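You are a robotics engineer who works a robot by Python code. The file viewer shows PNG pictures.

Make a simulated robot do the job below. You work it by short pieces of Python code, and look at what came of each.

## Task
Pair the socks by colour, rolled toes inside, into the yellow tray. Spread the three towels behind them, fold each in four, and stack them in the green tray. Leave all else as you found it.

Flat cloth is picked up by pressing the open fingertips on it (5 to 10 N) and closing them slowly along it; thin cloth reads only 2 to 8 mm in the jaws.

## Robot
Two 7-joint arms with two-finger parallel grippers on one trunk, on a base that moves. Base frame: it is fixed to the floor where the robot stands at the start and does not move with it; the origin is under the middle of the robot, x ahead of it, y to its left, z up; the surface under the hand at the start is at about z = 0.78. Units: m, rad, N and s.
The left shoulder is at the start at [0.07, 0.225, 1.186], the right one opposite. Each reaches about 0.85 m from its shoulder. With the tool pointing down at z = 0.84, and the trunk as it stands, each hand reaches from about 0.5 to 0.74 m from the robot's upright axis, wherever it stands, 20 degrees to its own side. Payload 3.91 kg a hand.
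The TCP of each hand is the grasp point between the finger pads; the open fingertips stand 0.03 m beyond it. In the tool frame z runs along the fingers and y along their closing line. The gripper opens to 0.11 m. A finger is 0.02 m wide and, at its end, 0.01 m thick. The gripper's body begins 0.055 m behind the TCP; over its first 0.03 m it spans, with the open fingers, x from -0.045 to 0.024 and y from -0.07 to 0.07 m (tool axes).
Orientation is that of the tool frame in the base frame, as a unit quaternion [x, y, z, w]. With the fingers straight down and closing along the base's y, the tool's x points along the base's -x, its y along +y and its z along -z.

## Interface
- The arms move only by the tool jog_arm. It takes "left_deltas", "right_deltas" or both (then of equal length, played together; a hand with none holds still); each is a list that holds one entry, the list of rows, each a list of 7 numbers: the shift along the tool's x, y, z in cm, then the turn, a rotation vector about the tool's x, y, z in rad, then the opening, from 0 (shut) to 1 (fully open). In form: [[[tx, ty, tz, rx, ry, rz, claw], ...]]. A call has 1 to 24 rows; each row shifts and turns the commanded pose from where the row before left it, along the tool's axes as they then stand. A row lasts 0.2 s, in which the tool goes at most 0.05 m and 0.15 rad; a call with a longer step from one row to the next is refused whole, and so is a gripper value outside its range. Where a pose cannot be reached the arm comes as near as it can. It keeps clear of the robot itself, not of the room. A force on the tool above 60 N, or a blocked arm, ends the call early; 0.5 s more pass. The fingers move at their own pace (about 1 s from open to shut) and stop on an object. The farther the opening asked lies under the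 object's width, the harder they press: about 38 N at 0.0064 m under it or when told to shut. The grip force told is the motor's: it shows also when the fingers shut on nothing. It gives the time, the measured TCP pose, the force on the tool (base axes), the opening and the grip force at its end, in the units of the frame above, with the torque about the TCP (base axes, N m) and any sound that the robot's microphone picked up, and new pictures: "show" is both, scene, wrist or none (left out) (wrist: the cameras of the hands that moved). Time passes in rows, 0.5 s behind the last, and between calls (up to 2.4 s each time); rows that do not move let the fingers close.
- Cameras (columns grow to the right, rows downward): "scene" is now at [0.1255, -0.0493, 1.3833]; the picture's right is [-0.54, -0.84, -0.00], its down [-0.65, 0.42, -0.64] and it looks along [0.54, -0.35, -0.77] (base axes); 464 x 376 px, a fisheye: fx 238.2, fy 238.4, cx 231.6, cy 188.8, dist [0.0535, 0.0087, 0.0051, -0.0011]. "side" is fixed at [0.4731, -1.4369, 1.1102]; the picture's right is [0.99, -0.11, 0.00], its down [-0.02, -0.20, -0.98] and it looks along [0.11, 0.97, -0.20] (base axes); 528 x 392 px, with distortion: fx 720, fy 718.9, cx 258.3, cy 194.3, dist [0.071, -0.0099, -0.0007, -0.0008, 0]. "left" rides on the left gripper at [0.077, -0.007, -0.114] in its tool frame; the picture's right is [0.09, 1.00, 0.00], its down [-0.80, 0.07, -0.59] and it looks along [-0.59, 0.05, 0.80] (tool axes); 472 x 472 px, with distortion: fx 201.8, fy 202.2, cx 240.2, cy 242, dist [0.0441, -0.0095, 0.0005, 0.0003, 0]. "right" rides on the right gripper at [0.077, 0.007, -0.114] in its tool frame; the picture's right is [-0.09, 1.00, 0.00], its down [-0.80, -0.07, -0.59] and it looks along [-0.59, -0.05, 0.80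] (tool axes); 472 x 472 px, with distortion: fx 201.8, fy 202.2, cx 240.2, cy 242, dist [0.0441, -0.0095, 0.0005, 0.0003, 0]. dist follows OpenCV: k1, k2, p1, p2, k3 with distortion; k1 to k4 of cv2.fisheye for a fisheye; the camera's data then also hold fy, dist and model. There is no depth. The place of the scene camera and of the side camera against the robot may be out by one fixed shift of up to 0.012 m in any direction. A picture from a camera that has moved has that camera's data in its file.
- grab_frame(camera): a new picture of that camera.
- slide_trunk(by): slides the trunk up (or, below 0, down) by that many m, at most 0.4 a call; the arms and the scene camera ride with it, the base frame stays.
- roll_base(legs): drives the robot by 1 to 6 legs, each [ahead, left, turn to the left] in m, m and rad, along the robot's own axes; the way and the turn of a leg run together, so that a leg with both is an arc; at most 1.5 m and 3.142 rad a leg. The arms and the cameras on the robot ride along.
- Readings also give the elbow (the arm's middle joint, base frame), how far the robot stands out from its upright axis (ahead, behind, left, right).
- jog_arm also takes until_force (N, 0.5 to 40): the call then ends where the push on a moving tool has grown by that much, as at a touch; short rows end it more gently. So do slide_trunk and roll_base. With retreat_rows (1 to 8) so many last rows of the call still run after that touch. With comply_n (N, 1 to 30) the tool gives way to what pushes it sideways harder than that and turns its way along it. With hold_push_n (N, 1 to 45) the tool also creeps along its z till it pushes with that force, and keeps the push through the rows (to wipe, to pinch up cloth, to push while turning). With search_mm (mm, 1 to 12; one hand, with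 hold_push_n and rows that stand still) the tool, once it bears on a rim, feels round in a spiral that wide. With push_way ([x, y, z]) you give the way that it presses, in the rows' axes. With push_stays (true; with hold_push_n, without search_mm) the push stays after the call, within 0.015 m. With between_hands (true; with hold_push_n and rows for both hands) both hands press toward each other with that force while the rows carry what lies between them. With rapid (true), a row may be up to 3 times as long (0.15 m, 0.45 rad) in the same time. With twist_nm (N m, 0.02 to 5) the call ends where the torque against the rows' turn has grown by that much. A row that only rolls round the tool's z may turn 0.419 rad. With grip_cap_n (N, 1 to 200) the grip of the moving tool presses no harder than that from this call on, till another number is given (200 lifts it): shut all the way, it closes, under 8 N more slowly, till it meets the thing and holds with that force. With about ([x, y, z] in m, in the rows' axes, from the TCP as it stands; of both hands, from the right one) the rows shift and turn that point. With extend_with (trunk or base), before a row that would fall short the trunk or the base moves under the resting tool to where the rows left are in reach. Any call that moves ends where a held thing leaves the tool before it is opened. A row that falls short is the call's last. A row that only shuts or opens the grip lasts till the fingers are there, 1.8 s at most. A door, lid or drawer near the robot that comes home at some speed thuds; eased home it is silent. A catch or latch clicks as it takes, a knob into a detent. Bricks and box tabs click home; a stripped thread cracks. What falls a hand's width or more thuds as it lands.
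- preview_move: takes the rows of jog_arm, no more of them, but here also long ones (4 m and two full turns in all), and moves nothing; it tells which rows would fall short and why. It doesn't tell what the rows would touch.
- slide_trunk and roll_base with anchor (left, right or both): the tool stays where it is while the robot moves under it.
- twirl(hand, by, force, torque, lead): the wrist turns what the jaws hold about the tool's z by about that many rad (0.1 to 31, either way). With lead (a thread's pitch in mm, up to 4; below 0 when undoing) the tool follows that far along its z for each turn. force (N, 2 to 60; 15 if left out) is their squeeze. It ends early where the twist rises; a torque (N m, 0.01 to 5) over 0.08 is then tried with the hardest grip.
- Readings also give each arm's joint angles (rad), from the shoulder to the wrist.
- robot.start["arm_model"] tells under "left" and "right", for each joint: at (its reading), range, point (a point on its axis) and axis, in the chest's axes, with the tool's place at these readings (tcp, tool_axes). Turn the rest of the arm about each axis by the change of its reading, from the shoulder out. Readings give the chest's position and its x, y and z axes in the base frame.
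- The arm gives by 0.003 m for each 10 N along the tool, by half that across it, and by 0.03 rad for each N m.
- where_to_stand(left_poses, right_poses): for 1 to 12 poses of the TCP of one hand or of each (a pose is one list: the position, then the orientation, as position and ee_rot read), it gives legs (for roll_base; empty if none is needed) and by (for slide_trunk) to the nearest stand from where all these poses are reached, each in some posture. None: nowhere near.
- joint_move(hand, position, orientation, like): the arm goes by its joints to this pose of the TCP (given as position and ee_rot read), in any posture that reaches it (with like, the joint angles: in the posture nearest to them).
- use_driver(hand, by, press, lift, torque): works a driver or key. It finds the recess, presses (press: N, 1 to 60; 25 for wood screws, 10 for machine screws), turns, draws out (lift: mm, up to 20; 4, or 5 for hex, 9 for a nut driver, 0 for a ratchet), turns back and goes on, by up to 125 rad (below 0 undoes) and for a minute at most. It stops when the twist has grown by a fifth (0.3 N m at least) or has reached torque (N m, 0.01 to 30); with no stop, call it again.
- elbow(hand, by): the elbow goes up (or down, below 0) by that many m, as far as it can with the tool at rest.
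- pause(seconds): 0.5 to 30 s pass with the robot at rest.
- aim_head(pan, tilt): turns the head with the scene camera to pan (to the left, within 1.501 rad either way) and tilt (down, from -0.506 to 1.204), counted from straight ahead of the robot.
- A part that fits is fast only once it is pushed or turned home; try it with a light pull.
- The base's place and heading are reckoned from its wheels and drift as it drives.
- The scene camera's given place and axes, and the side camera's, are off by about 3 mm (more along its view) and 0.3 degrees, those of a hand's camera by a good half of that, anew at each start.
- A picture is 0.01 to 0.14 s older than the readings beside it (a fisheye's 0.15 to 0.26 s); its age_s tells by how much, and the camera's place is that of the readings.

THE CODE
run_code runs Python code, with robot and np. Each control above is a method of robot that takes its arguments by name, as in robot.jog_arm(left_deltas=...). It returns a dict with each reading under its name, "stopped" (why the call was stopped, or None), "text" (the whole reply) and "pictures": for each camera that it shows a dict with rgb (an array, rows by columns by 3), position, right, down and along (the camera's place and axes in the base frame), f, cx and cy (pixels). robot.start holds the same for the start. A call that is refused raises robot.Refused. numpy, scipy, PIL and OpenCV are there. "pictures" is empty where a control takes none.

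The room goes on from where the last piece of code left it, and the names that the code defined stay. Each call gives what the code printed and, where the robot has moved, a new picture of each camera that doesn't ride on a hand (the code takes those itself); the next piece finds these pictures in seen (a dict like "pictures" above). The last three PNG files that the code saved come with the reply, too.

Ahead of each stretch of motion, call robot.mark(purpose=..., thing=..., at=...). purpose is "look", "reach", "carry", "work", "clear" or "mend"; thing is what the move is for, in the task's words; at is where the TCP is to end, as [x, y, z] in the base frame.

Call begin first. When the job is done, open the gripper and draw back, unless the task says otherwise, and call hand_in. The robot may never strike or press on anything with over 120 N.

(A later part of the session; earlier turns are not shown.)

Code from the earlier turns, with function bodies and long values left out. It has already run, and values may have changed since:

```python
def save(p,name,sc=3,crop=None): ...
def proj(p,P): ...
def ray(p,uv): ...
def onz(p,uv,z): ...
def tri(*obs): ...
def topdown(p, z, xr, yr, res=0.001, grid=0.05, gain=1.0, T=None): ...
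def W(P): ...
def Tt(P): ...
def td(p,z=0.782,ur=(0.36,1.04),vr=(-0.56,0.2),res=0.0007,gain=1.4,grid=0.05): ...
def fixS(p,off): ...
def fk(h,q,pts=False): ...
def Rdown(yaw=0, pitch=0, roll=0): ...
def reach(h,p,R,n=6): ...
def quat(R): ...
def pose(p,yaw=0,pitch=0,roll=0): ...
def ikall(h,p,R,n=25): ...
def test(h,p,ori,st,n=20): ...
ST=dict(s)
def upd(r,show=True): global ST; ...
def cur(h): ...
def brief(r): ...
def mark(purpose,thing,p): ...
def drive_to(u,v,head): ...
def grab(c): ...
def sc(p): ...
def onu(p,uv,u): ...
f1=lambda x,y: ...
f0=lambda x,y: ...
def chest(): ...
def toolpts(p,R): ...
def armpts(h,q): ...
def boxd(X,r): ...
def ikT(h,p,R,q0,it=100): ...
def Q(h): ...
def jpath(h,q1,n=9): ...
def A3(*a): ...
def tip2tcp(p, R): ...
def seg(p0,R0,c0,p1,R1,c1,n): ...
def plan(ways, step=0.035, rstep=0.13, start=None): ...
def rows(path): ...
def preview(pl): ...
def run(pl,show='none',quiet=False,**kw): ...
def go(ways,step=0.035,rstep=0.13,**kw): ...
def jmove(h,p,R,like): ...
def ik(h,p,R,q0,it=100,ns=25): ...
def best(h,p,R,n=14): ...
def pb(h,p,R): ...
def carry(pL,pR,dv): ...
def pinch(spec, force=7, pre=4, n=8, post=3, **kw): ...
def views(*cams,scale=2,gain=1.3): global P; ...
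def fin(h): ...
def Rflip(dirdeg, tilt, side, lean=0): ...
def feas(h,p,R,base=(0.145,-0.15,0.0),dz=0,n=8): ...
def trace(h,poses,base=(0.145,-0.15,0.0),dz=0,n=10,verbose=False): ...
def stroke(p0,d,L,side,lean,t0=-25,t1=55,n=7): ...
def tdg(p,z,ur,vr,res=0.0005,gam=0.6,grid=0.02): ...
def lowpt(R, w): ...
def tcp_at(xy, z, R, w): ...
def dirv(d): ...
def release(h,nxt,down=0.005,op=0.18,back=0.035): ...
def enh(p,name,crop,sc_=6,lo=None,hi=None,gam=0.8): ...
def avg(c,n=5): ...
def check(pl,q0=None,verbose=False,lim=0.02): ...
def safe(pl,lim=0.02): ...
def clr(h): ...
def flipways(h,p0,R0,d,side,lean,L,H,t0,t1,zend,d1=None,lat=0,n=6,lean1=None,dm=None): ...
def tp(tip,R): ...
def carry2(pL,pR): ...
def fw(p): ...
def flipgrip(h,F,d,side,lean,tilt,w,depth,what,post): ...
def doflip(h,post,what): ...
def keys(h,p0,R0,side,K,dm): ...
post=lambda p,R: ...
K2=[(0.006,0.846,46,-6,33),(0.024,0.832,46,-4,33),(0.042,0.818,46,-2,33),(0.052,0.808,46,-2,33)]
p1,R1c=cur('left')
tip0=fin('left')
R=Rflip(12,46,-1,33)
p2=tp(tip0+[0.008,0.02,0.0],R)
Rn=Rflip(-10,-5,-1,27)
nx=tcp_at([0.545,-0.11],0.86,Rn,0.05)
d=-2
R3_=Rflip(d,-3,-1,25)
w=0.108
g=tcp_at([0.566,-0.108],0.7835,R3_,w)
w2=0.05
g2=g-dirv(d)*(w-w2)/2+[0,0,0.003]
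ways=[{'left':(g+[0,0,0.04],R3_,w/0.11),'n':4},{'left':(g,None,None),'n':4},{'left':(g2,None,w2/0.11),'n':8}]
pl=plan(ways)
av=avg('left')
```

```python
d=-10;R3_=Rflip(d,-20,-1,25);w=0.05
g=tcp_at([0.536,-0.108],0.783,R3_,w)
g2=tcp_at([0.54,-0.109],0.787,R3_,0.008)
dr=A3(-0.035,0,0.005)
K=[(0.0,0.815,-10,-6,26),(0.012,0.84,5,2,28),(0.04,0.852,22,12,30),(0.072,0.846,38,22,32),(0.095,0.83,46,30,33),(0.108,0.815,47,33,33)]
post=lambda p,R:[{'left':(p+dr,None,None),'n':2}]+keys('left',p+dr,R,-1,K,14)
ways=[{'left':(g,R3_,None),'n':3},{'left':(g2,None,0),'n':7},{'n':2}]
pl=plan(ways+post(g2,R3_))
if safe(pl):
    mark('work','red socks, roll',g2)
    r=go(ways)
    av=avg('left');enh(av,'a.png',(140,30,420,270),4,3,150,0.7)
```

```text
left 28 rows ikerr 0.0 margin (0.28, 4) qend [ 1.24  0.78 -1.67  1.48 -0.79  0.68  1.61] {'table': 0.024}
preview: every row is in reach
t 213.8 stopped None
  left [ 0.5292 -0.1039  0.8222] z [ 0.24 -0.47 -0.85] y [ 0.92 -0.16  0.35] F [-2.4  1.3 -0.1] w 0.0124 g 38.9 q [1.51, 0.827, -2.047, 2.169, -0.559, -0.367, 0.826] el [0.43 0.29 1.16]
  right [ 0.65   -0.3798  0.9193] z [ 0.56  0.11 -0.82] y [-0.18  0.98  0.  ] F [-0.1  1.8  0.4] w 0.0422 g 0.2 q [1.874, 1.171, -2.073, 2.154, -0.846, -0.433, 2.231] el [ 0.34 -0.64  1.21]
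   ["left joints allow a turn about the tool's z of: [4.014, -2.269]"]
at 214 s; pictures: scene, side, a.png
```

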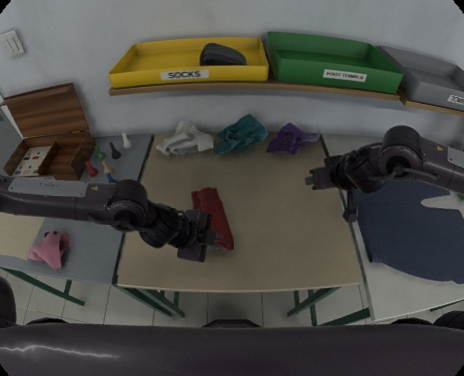

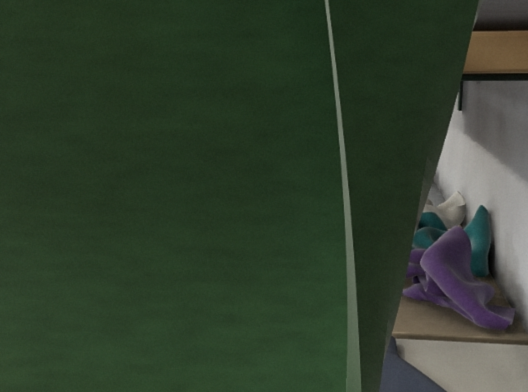

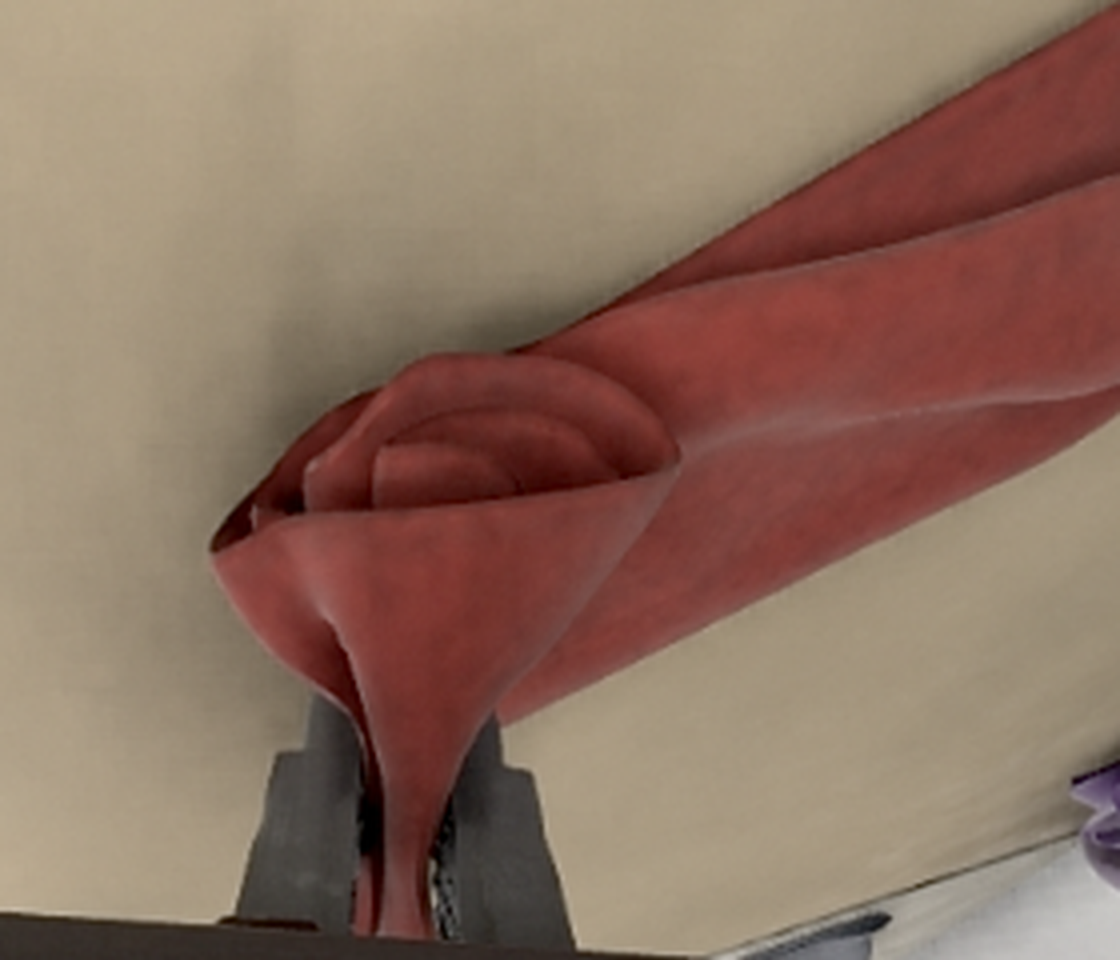

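```python
K=[(0.0,0.812,-8,-8,26),(0.008,0.832,8,-3,28),(0.024,0.842,25,4,30),(0.044,0.838,42,10,32),(0.058,0.826,52,14,33),(0.066,0.816,54,16,33)]
p0,R=cur('left');ways=keys('left',p0,R,-1,K,16)
pl=plan(ways,step=0.02)
mark('work','red socks, roll',ways[-1]['left'][0])
if safe(pl): r=run(pl);print(clr('left'))
av=avg('left');enh(av,'a.png',(120,20,420,270),4,3,150,0.7)
save(np.clip(255*(avg('scene')['rgb']/255)**0.6,0,255).astype(np.uint8),'b.png',6,(140,130,290,300))
avr=avg('right');enh(avr,'c.png',(272,0,472,200),5,3,150,0.7)
```

```text
left 14 rows ikerr 0.0001 margin (0.41, 4) qend [ 1.43  0.47 -2.01  1.14 -0.84  1.13  1.44] {'shelf': 0.042, 'table': 0.014}
preview: every row is in reach
t 217.1 stopped None
  left [ 0.6156 -0.0782  0.8298] z [-0.5  -0.71 -0.49] y [ 0.56  0.16 -0.81] F [-0.7  0.5 -1.9] w 0.0115 g 35.6 q [1.386, 0.49, -1.923, 1.127, -0.979, 1.089, 1.337] el [0.48 0.2  1.13]
  right [ 0.6501 -0.3798  0.9193] z [ 0.56  0.11 -0.82] y [-0.18  0.98  0.  ] F [-0.7  2.5  0.3] w 0.0422 g 0.1 q [1.874, 1.173, -2.073, 2.157, -0.846, -0.435, 2.231] el [ 0.34 -0.64  1.21]
   ["left joints allow a turn about the tool's z of: [5.236, -1.92]"]
{'shelf': 0.059, 'table': 0.016}
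at 219 s; pictures: scene, side, a.png, b.png, c.png
```

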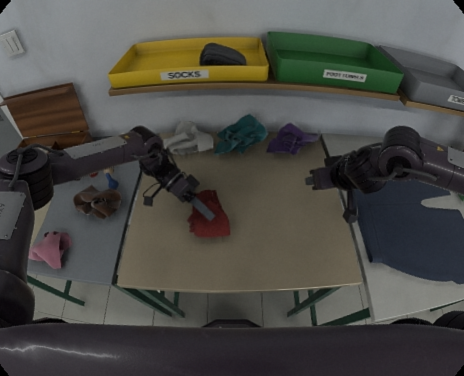

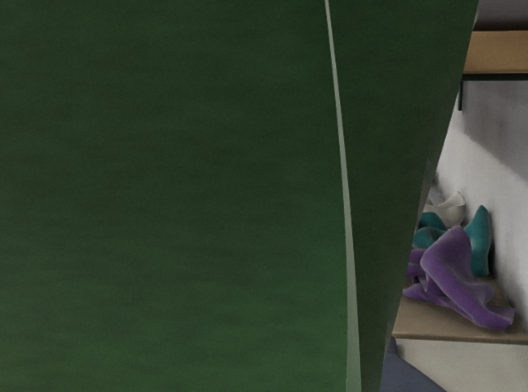

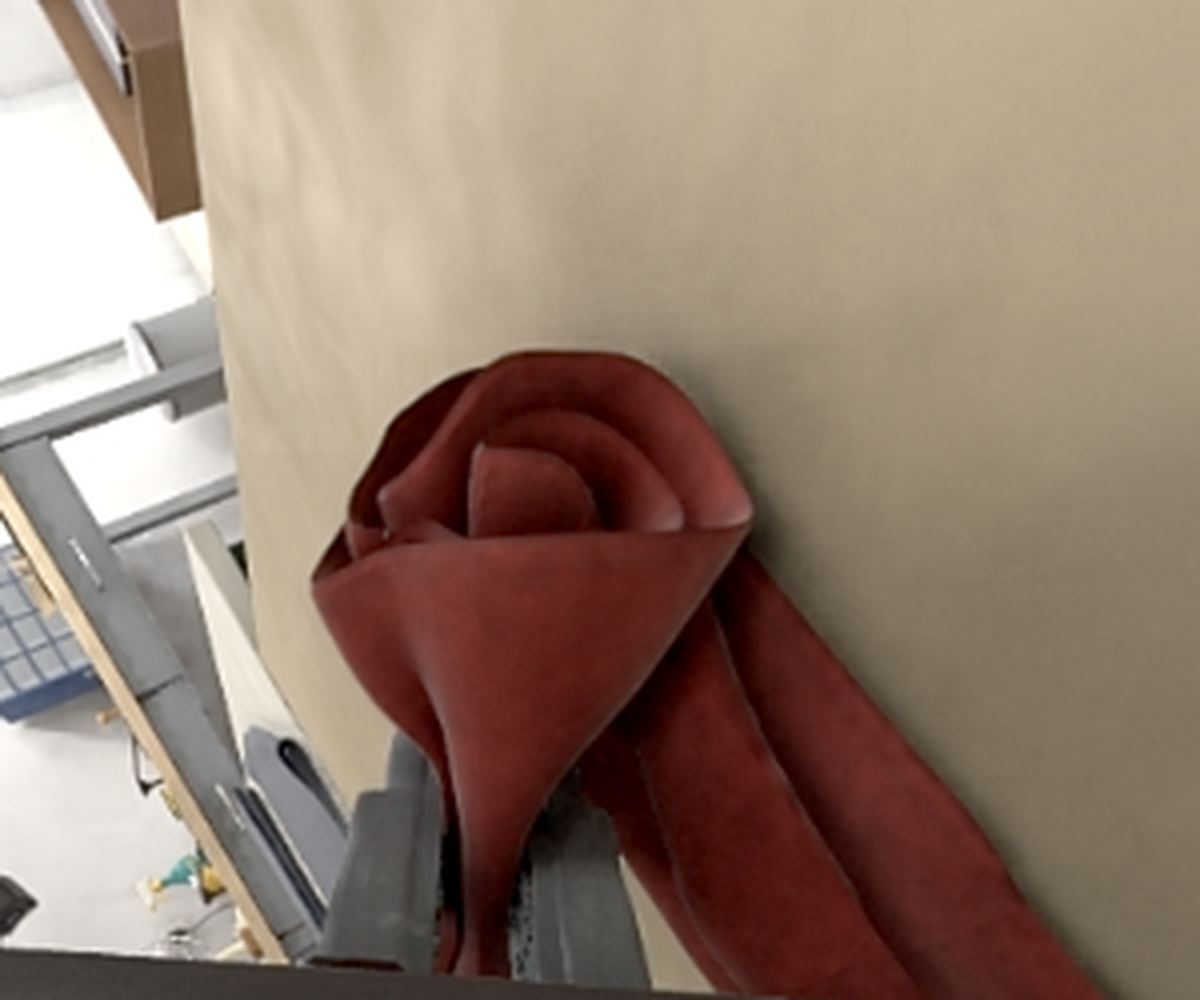

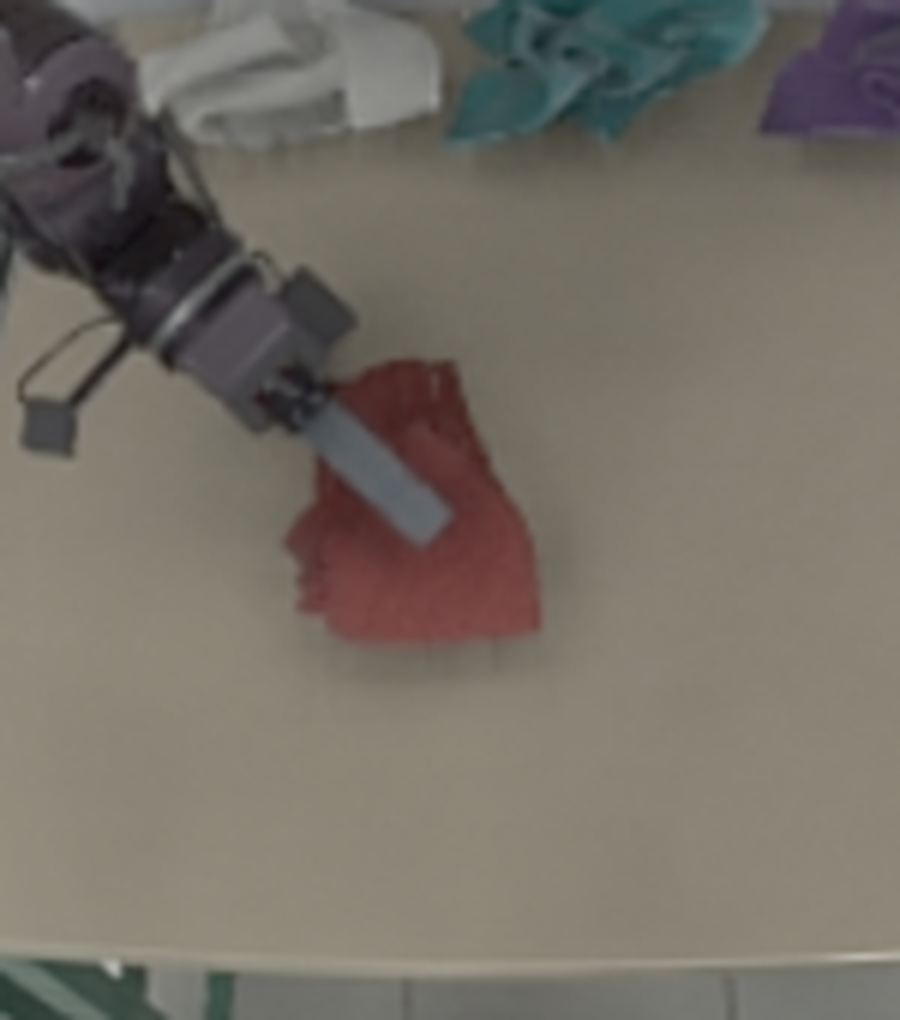

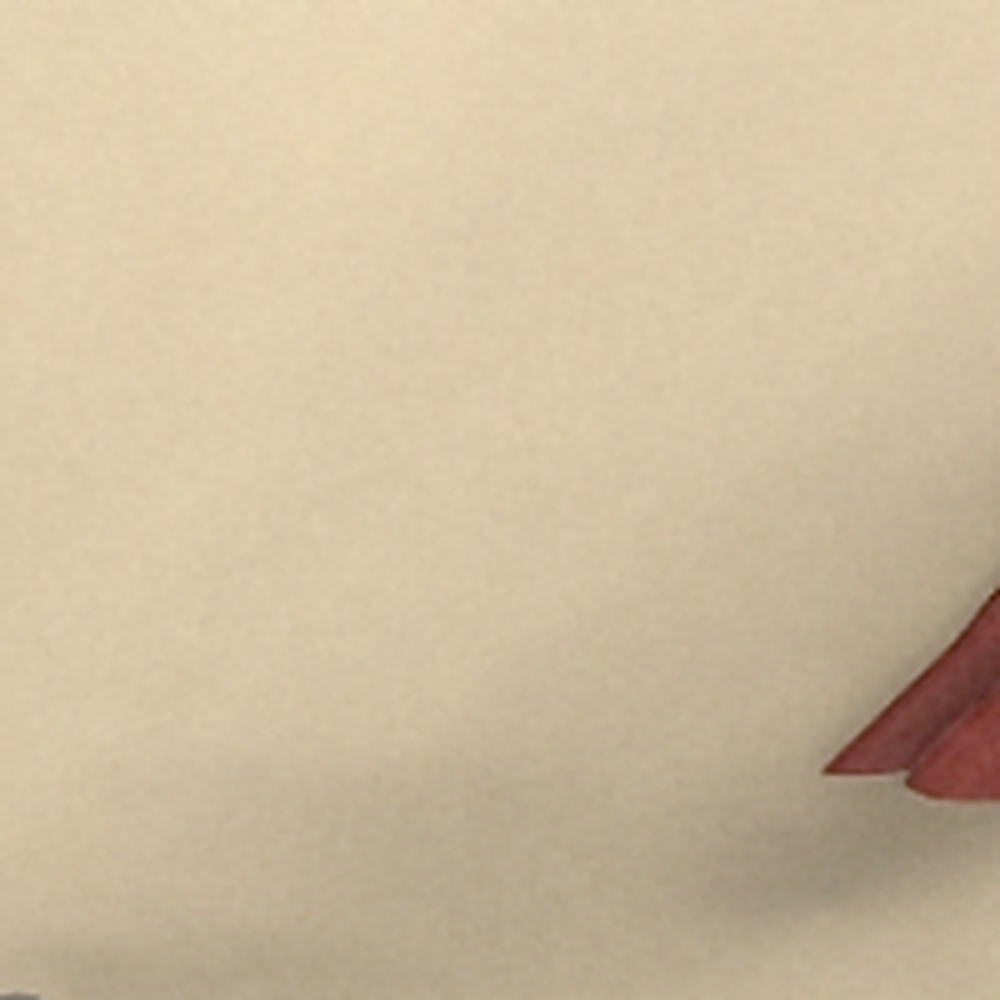

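```python
tip0=fin('left')
R=Rflip(18,53,-1,33);p2=tp(tip0+[0.026,-0.004,-0.001],R)
Rn=Rflip(8,-5,-1,27);nx=tcp_at([0.585,-0.095],0.865,Rn,0.05)
ways=[{'left':(p2,R,None),'n':4},{'left':(p2+[0,0,0.004],None,0.3),'n':3},{'left':(p2-0.04*R[:,2]+[0,0,0.012],None,0.33),'n':4},{'left':(nx,Rn,0.45)}]
pl=plan(ways)
mark('work','red socks, roll',p2)
if safe(pl):
    go(ways[:1],quiet=True);mark('clear','red socks, roll',nx);r=go(ways[1:])
av=avg('left');enh(av,'a.png',(140,0,472,260),3.5,3,150,0.7)
tdg(av,0.79,(0.46,0.80),(-0.24,0.0),res=0.0004,gam=0.8).save('b.png')
tdg(avg('scene'),0.79,(0.46,0.80),(-0.24,0.0),res=0.0004).save('c.png')
```

```text
left 19 rows ikerr 0.0 margin (0.45, 3) qend [ 1.58  0.82 -1.76  2.04 -0.93 -0.05  1.31] {'shelf': 0.014, 'table': 0.012, 'yfront': 0.033, 'yleft': 0.043, 'yfloor': 0.033}
preview: every row is in reach
NOT RUN
at 219 s; pictures: scene, side, a.png, b.png, c.png
```

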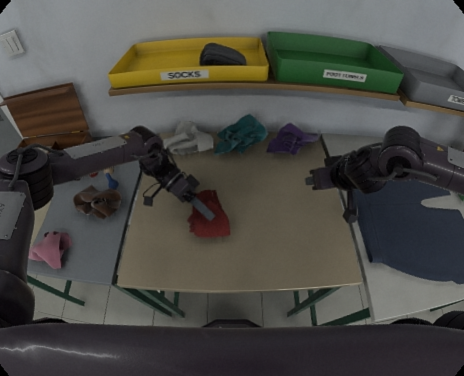

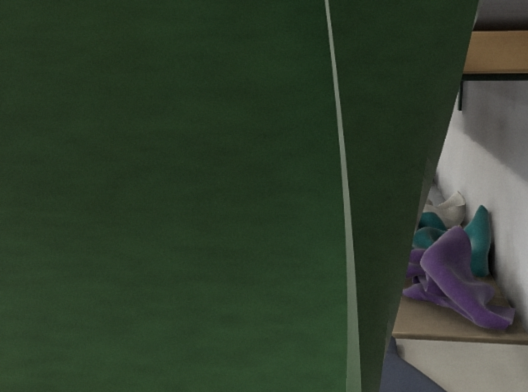

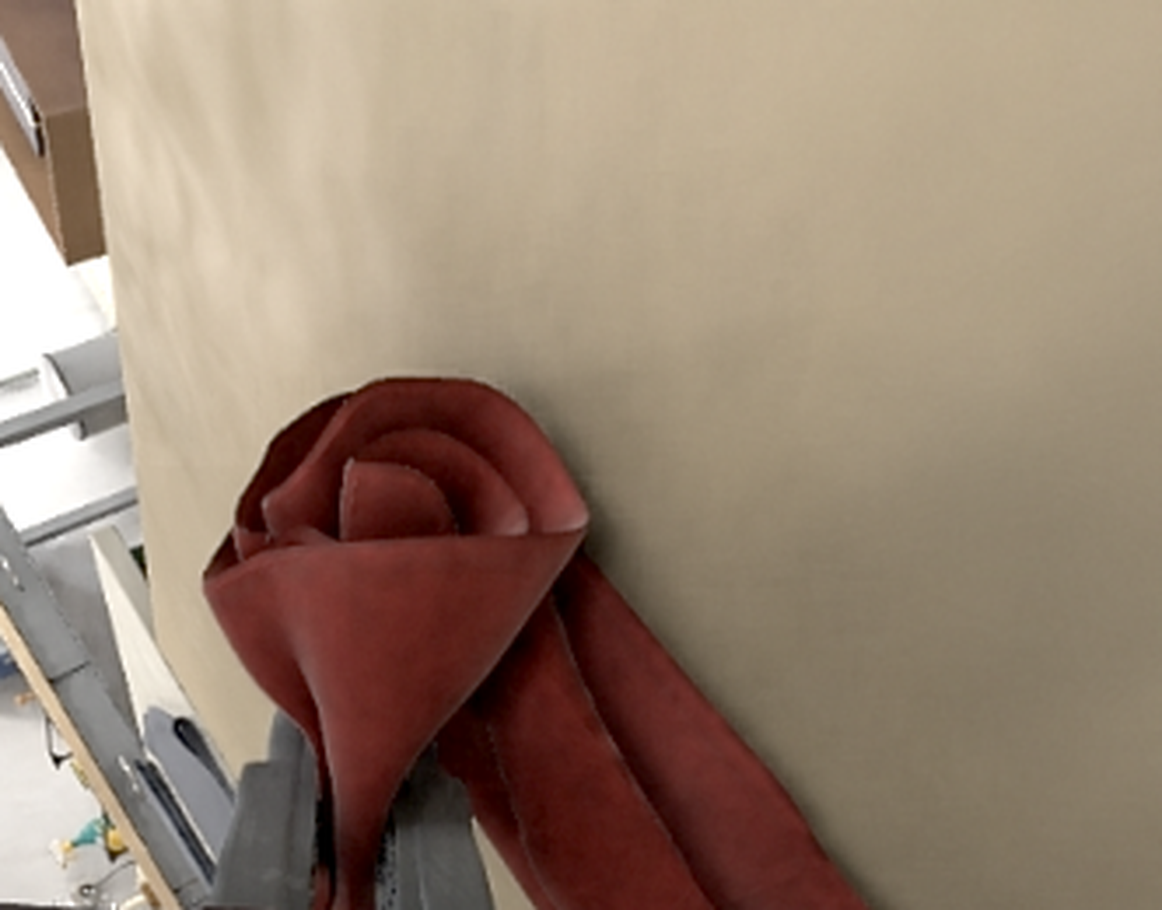

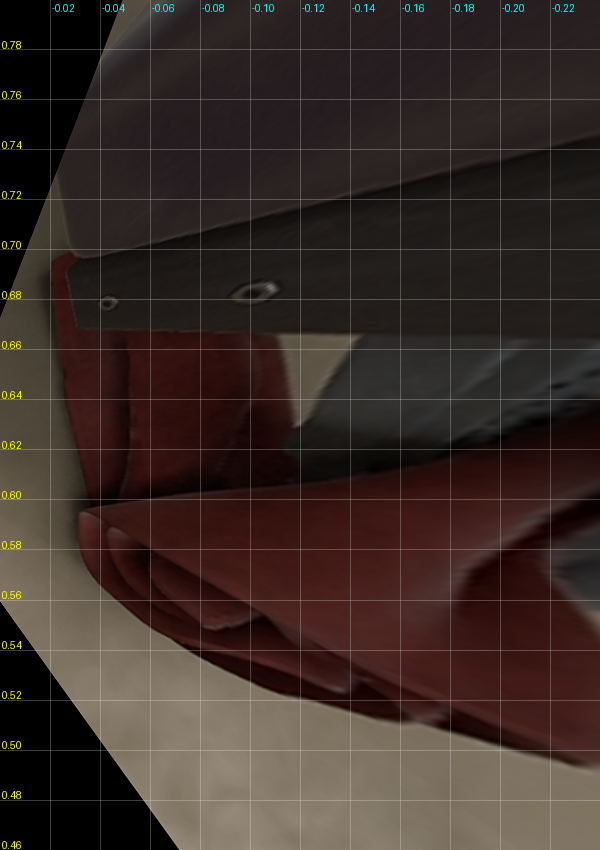

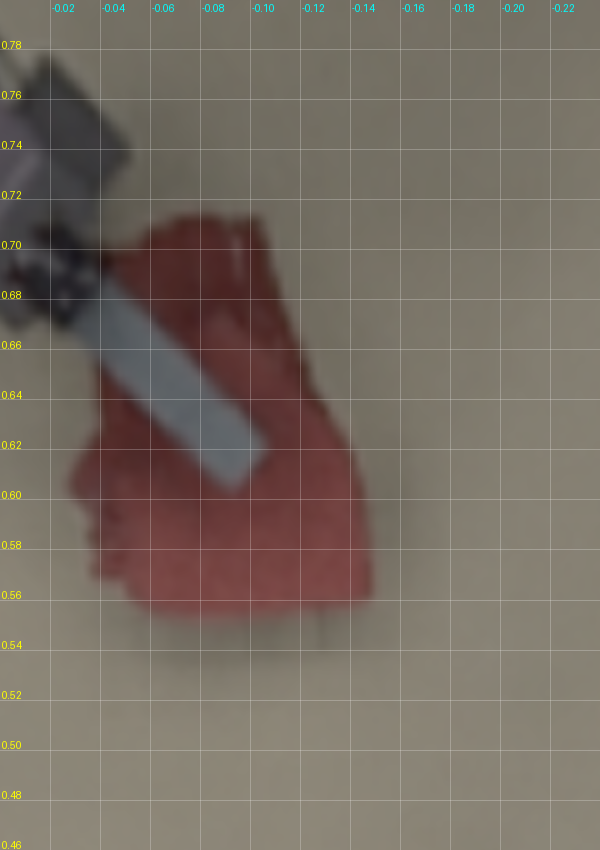

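```python
p0,R=cur('left')
p2=p0+[-0.008,-0.004,0]
Rn=Rflip(5,-5,-1,27);nx=tcp_at([0.575,-0.095],0.87,Rn,0.05)
ways=[{'left':(p2,R,None),'n':2},{'left':(p2+[0,0,0.004],None,0.28),'n':3},{'left':(p2+[0.012,0.032,0.026],Rflip(16,48,-1,35),0.33),'n':4},{'left':(p2+[-0.005,0.03,0.06],Rflip(12,28,-1,33),0.4)},{'left':(nx,Rn,0.45)}]
pl=plan(ways)
mark('clear','red socks, roll',nx)
if safe(pl): r=run(pl)
av=avg('left');enh(av,'a.png',(140,0,472,260),3.5,3,150,0.7)
tdg(av,0.79,(0.46,0.80),(-0.24,0.0),res=0.0004,gam=0.8).save('b.png')
tdg(avg('scene'),0.79,(0.46,0.80),(-0.24,0.0),res=0.0004).save('c.png')
```

```text
left 17 rows ikerr 0.0 margin (0.44, 4) qend [ 1.59  0.83 -1.75  2.07 -0.94 -0.02  1.28] {'shelf': 0.037, 'table': 0.012}
preview: every row is in reach
t 222.6 stopped None
  left [ 0.5705 -0.0905  0.9044] z [ 0.12 -0.44 -0.89] y [0.99 0.09 0.09] F [-0.7  1.9 -0.4] w 0.0487 g 0.1 q [1.651, 0.838, -1.82, 2.096, -0.904, -0.017, 1.299] el [0.43 0.29 1.2 ]
  right [ 0.6502 -0.3797  0.9192] z [ 0.56  0.11 -0.82] y [-0.18  0.98  0.  ] F [-0.2  2.6  0.2] w 0.0422 g 0.1 q [1.873, 1.171, -2.075, 2.154, -0.845, -0.435, 2.231] el [ 0.34 -0.64  1.21]
   ["left joints allow a turn about the tool's z of: [4.538, -1.745]"]
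at 223 s; pictures: scene, side, a.png, b.png, c.png
```

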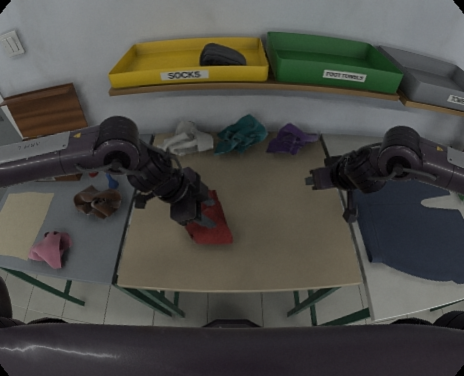

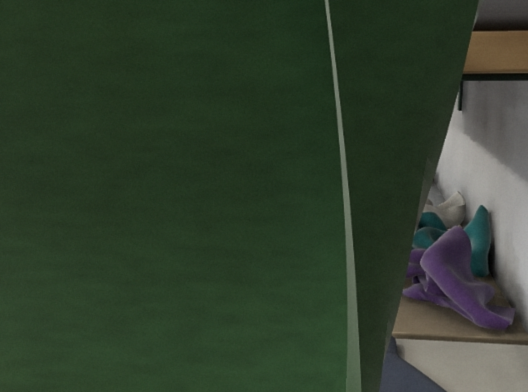

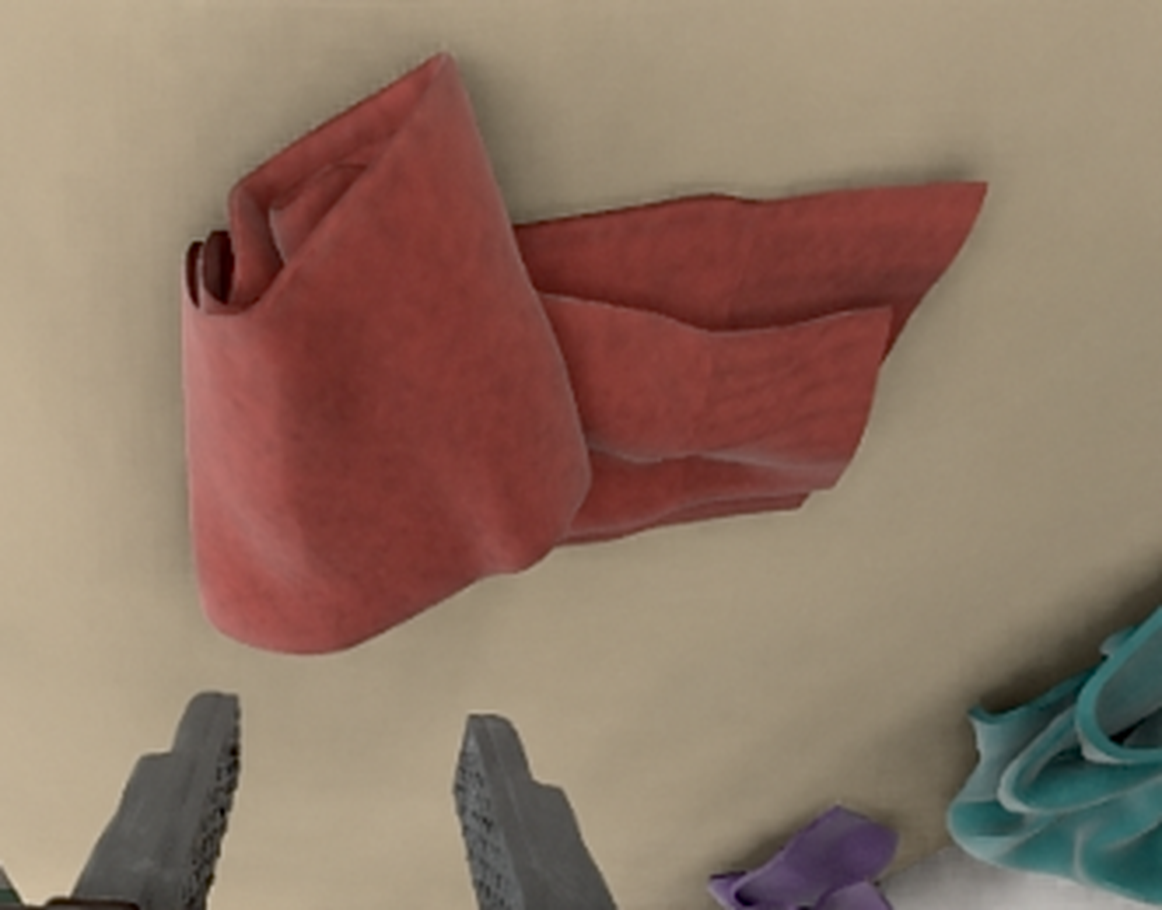

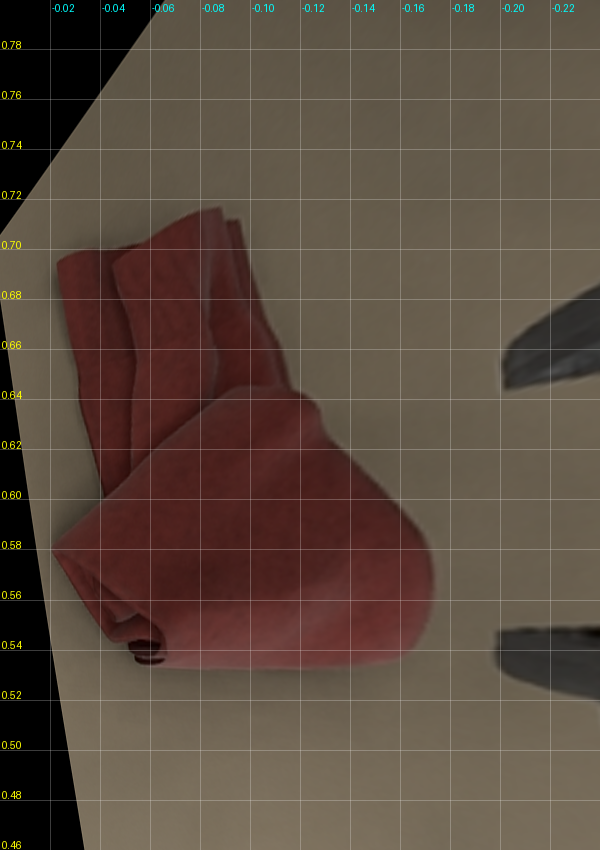

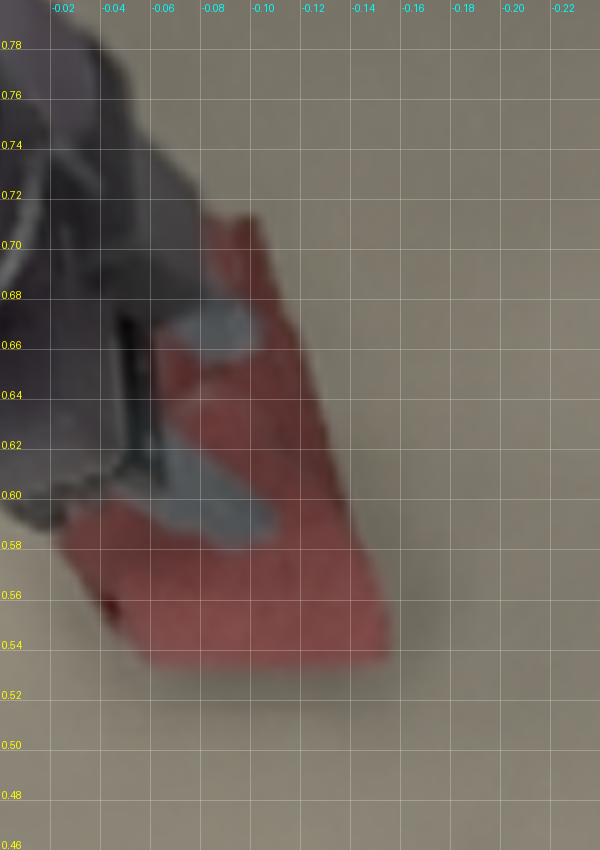

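```python
dr=A3(-0.075,-0.005,0)
K=[(0.0,0.815,-5,2,26),(0.008,0.845,5,6,27),(0.03,0.868,18,14,28),(0.06,0.875,30,22,29),(0.09,0.862,40,29,30),(0.115,0.842,46,34,31),(0.133,0.82,47,38,31)]
post=lambda p,R:[{'left':(p+dr+[0,0,0.008],None,None),'n':4}]+keys('left',p+dr,R,-1,K,18)
if flipgrip('left',(0.534,-0.108),0,-1,26,-13,0.043,0.031,'red socks, roll',post):
    av=avg('left');enh(av,'a.png',(140,30,420,270),4,3,150,0.7)
    if ST['left_gripper_width']>0.004:
        p0,R=cur('left');ways=post(p0,R);mark('work','red socks, roll',ways[-1]['left'][0])
        pl=plan(ways[:6],step=0.022)
        if safe(pl): r=run(pl)
        av=avg('left');enh(av,'b.png',(120,20,420,270),4,3,150,0.7)
        save(np.clip(255*(avg('scene')['rgb']/255)**0.6,0,255).astype(np.uint8),'c.png',6,(140,130,290,300))
```

```text
left 26 rows ikerr 0.0 margin (0.25, 4) qend [ 1.24  0.83 -1.65  1.52 -0.79  0.64  1.67] {'table': 0.03}
preview: every row is in reach
t 227.1 stopped None
  left [ 0.5525 -0.1042  0.8164] z [ 0.21 -0.44 -0.87] y [ 0.97 -0.    0.23] F [-3.4  2.8  6.6] w 0.0074 g 11.5 q [1.471, 0.784, -1.97, 2.068, -0.646, -0.3, 1.031] el [0.44 0.28 1.15]
  right [ 0.6497 -0.3798  0.9194] z [ 0.56  0.11 -0.82] y [-0.18  0.98  0.  ] F [-0.9  2.7 -0.1] w 0.0422 g 0.1 q [1.873, 1.169, -2.075, 2.152, -0.845, -0.433, 2.229] el [ 0.34 -0.64  1.21]
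   ["left joints allow a turn about the tool's z of: [4.189, -2.094]"]
left 15 rows ikerr 0.0001 margin (0.25, 4) qend [ 1.39  0.86 -1.69  1.73 -0.88  0.57  1.66] {}
preview: every row is in reach
t 230.7 stopped None
  left [ 0.5776 -0.0723  0.8791] z [-0.25 -0.7  -0.67] y [ 0.67  0.38 -0.64] F [-1.8  1.2 -1.4] w 0.0065 g 8.1 q [1.452, 0.881, -1.772, 1.761, -0.822, 0.579, 1.686] el [0.42 0.3  1.15]
  right [ 0.6498 -0.3795  0.9195] z [ 0.56  0.11 -0.82] y [-0.18  0.98  0.  ] F [-0.2  2.1  0.3] w 0.0422 g 0.0 q [1.88, 1.173, -2.072, 2.159, -0.853, -0.431, 2.234] el [ 0.34 -0.64  1.21]
   ["left joints allow a turn about the tool's z of: [5.061, -1.396]"]
at 231 s; pictures: scene, side, a.png, b.png, c.png
```

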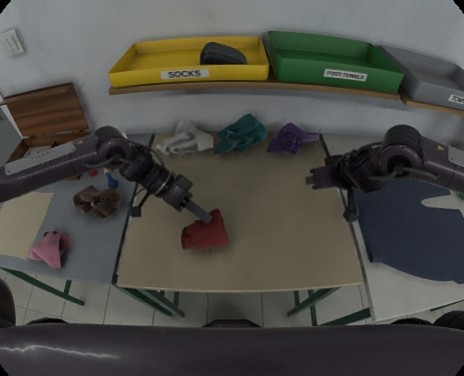

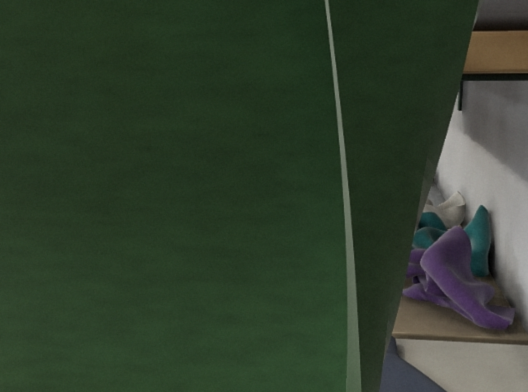

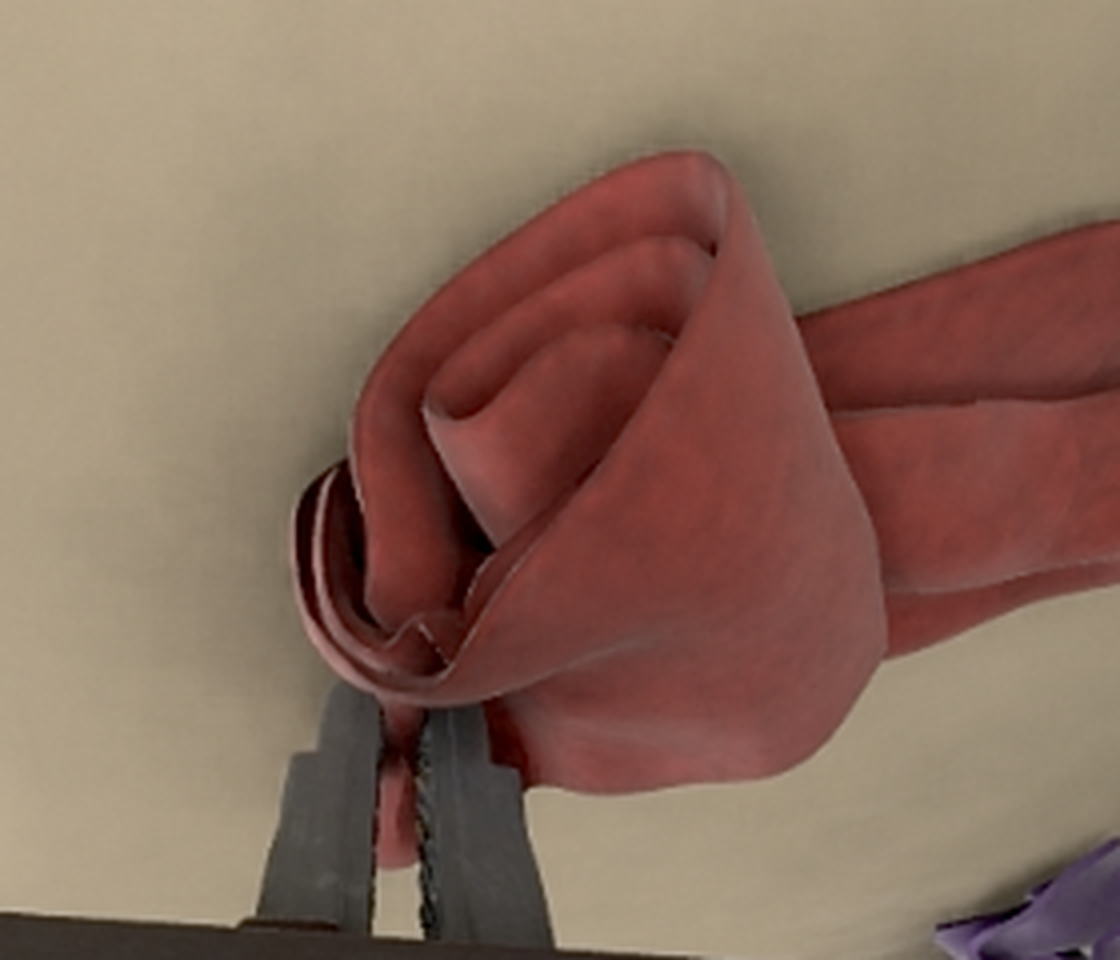

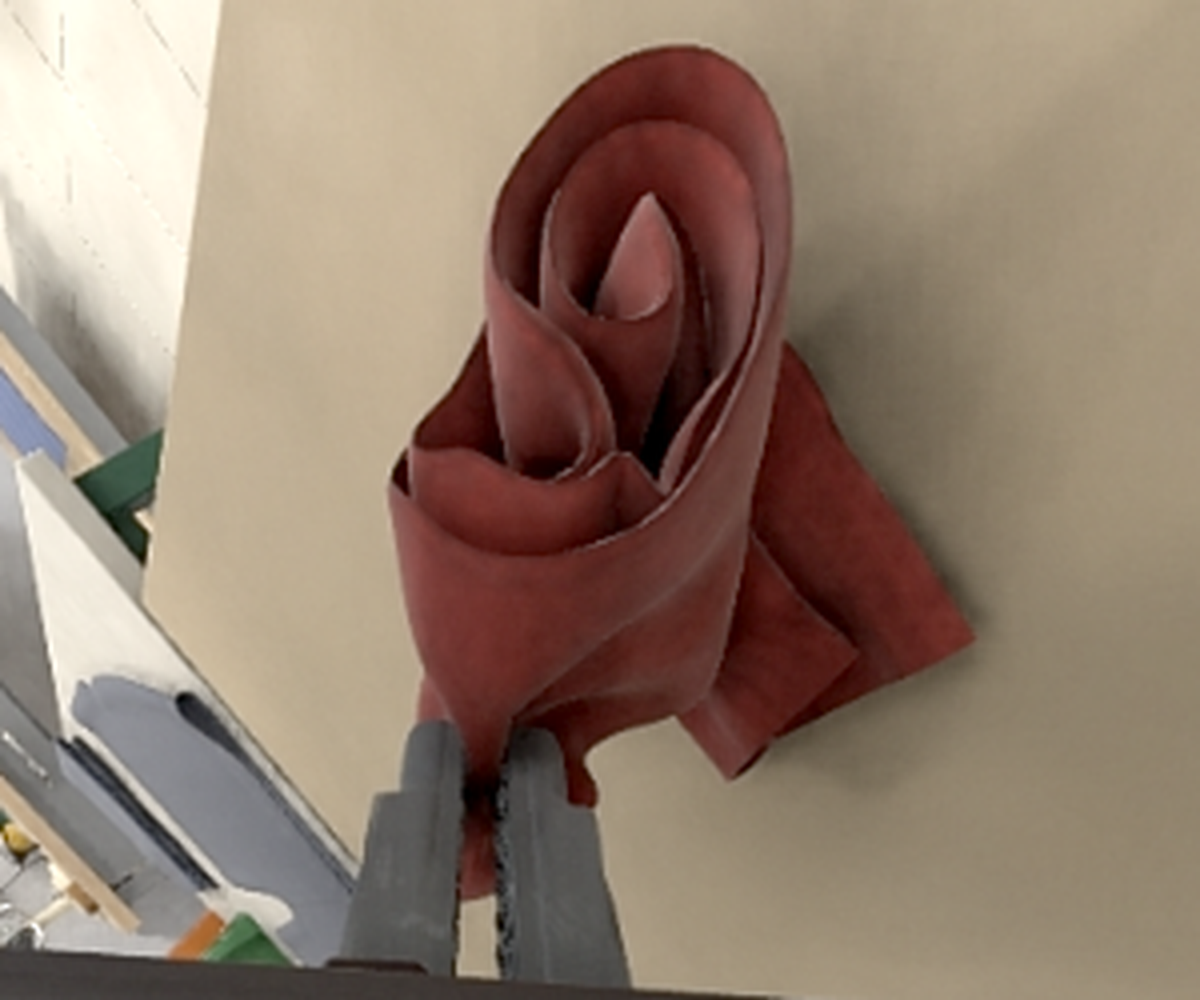

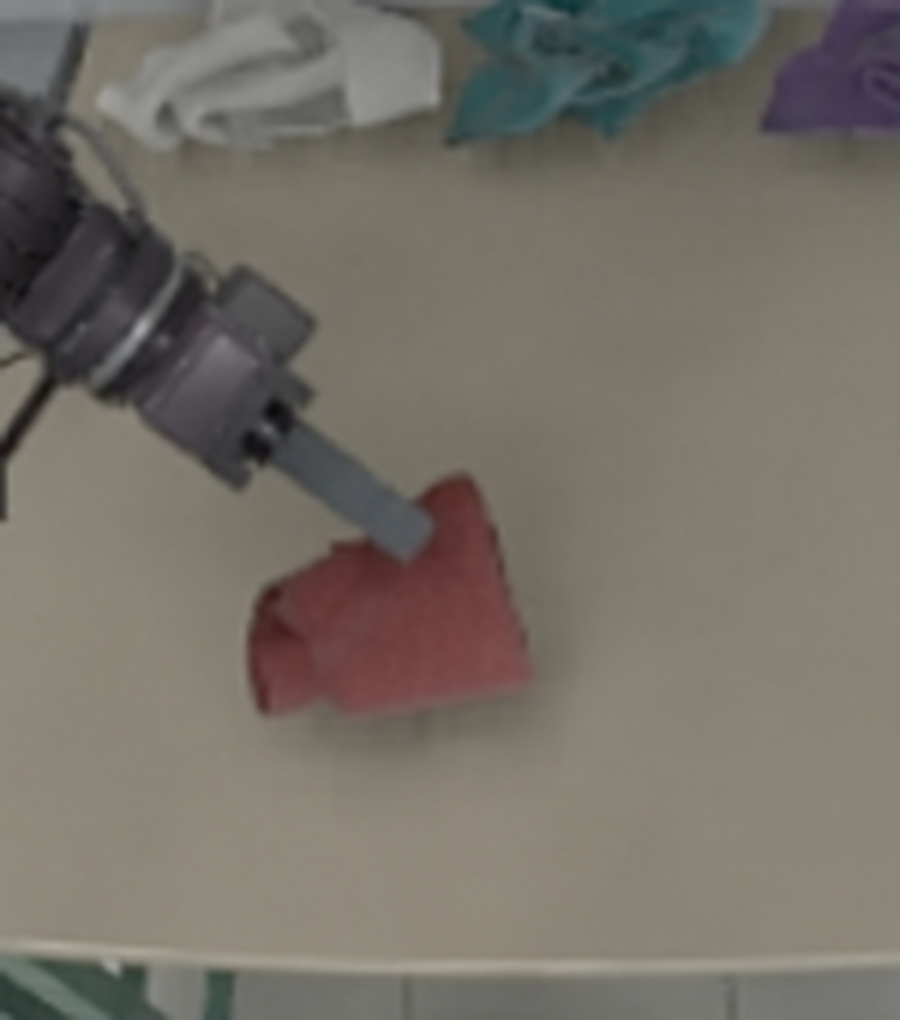

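```python
p0,R=cur('left')
K2=[(0.016,0.845,45,26,31),(0.03,0.83,47,23,31),(0.038,0.817,47,21,31)]
ways=keys('left',p0,R,-1,K2,-12)
pl=plan(ways,step=0.012)
if safe(pl): r=run(pl);print(clr('left'))
av=avg('left');enh(av,'a.png',(120,0,420,270),3.5,3,150,0.7)
tdg(avg('scene'),0.80,(0.46,0.80),(-0.24,0.04),res=0.0004).save('b.png')
```

```text
left 7 rows ikerr 0.0 margin (0.59, 5) qend [ 1.42  0.57 -1.9   1.28 -0.86  0.91  1.47] {'table': 0.027}
preview: every row is in reach
t 232.5 stopped None
  left [ 0.6197 -0.0807  0.8344] z [-0.4  -0.71 -0.58] y [ 0.63  0.25 -0.74] F [-1.7  2.8 -0.5] w 0.0065 g 8.3 q [1.417, 0.597, -1.887, 1.309, -0.864, 0.897, 1.477] el [0.47 0.23 1.14]
  right [ 0.6502 -0.3799  0.9192] z [ 0.56  0.11 -0.82] y [-0.18  0.98  0.  ] F [ 0.   2.6 -0.6] w 0.0422 g 0.0 q [1.88, 1.173, -2.072, 2.159, -0.853, -0.431, 2.234] el [ 0.34 -0.64  1.21]
   ["left joints allow a turn about the tool's z of: [5.061, -1.92]"]
{'shelf': 0.054, 'table': 0.03, 'yfront': 0.074, 'yfloor': 0.074}
at 233 s; pictures: scene, side, a.png, b.png
```

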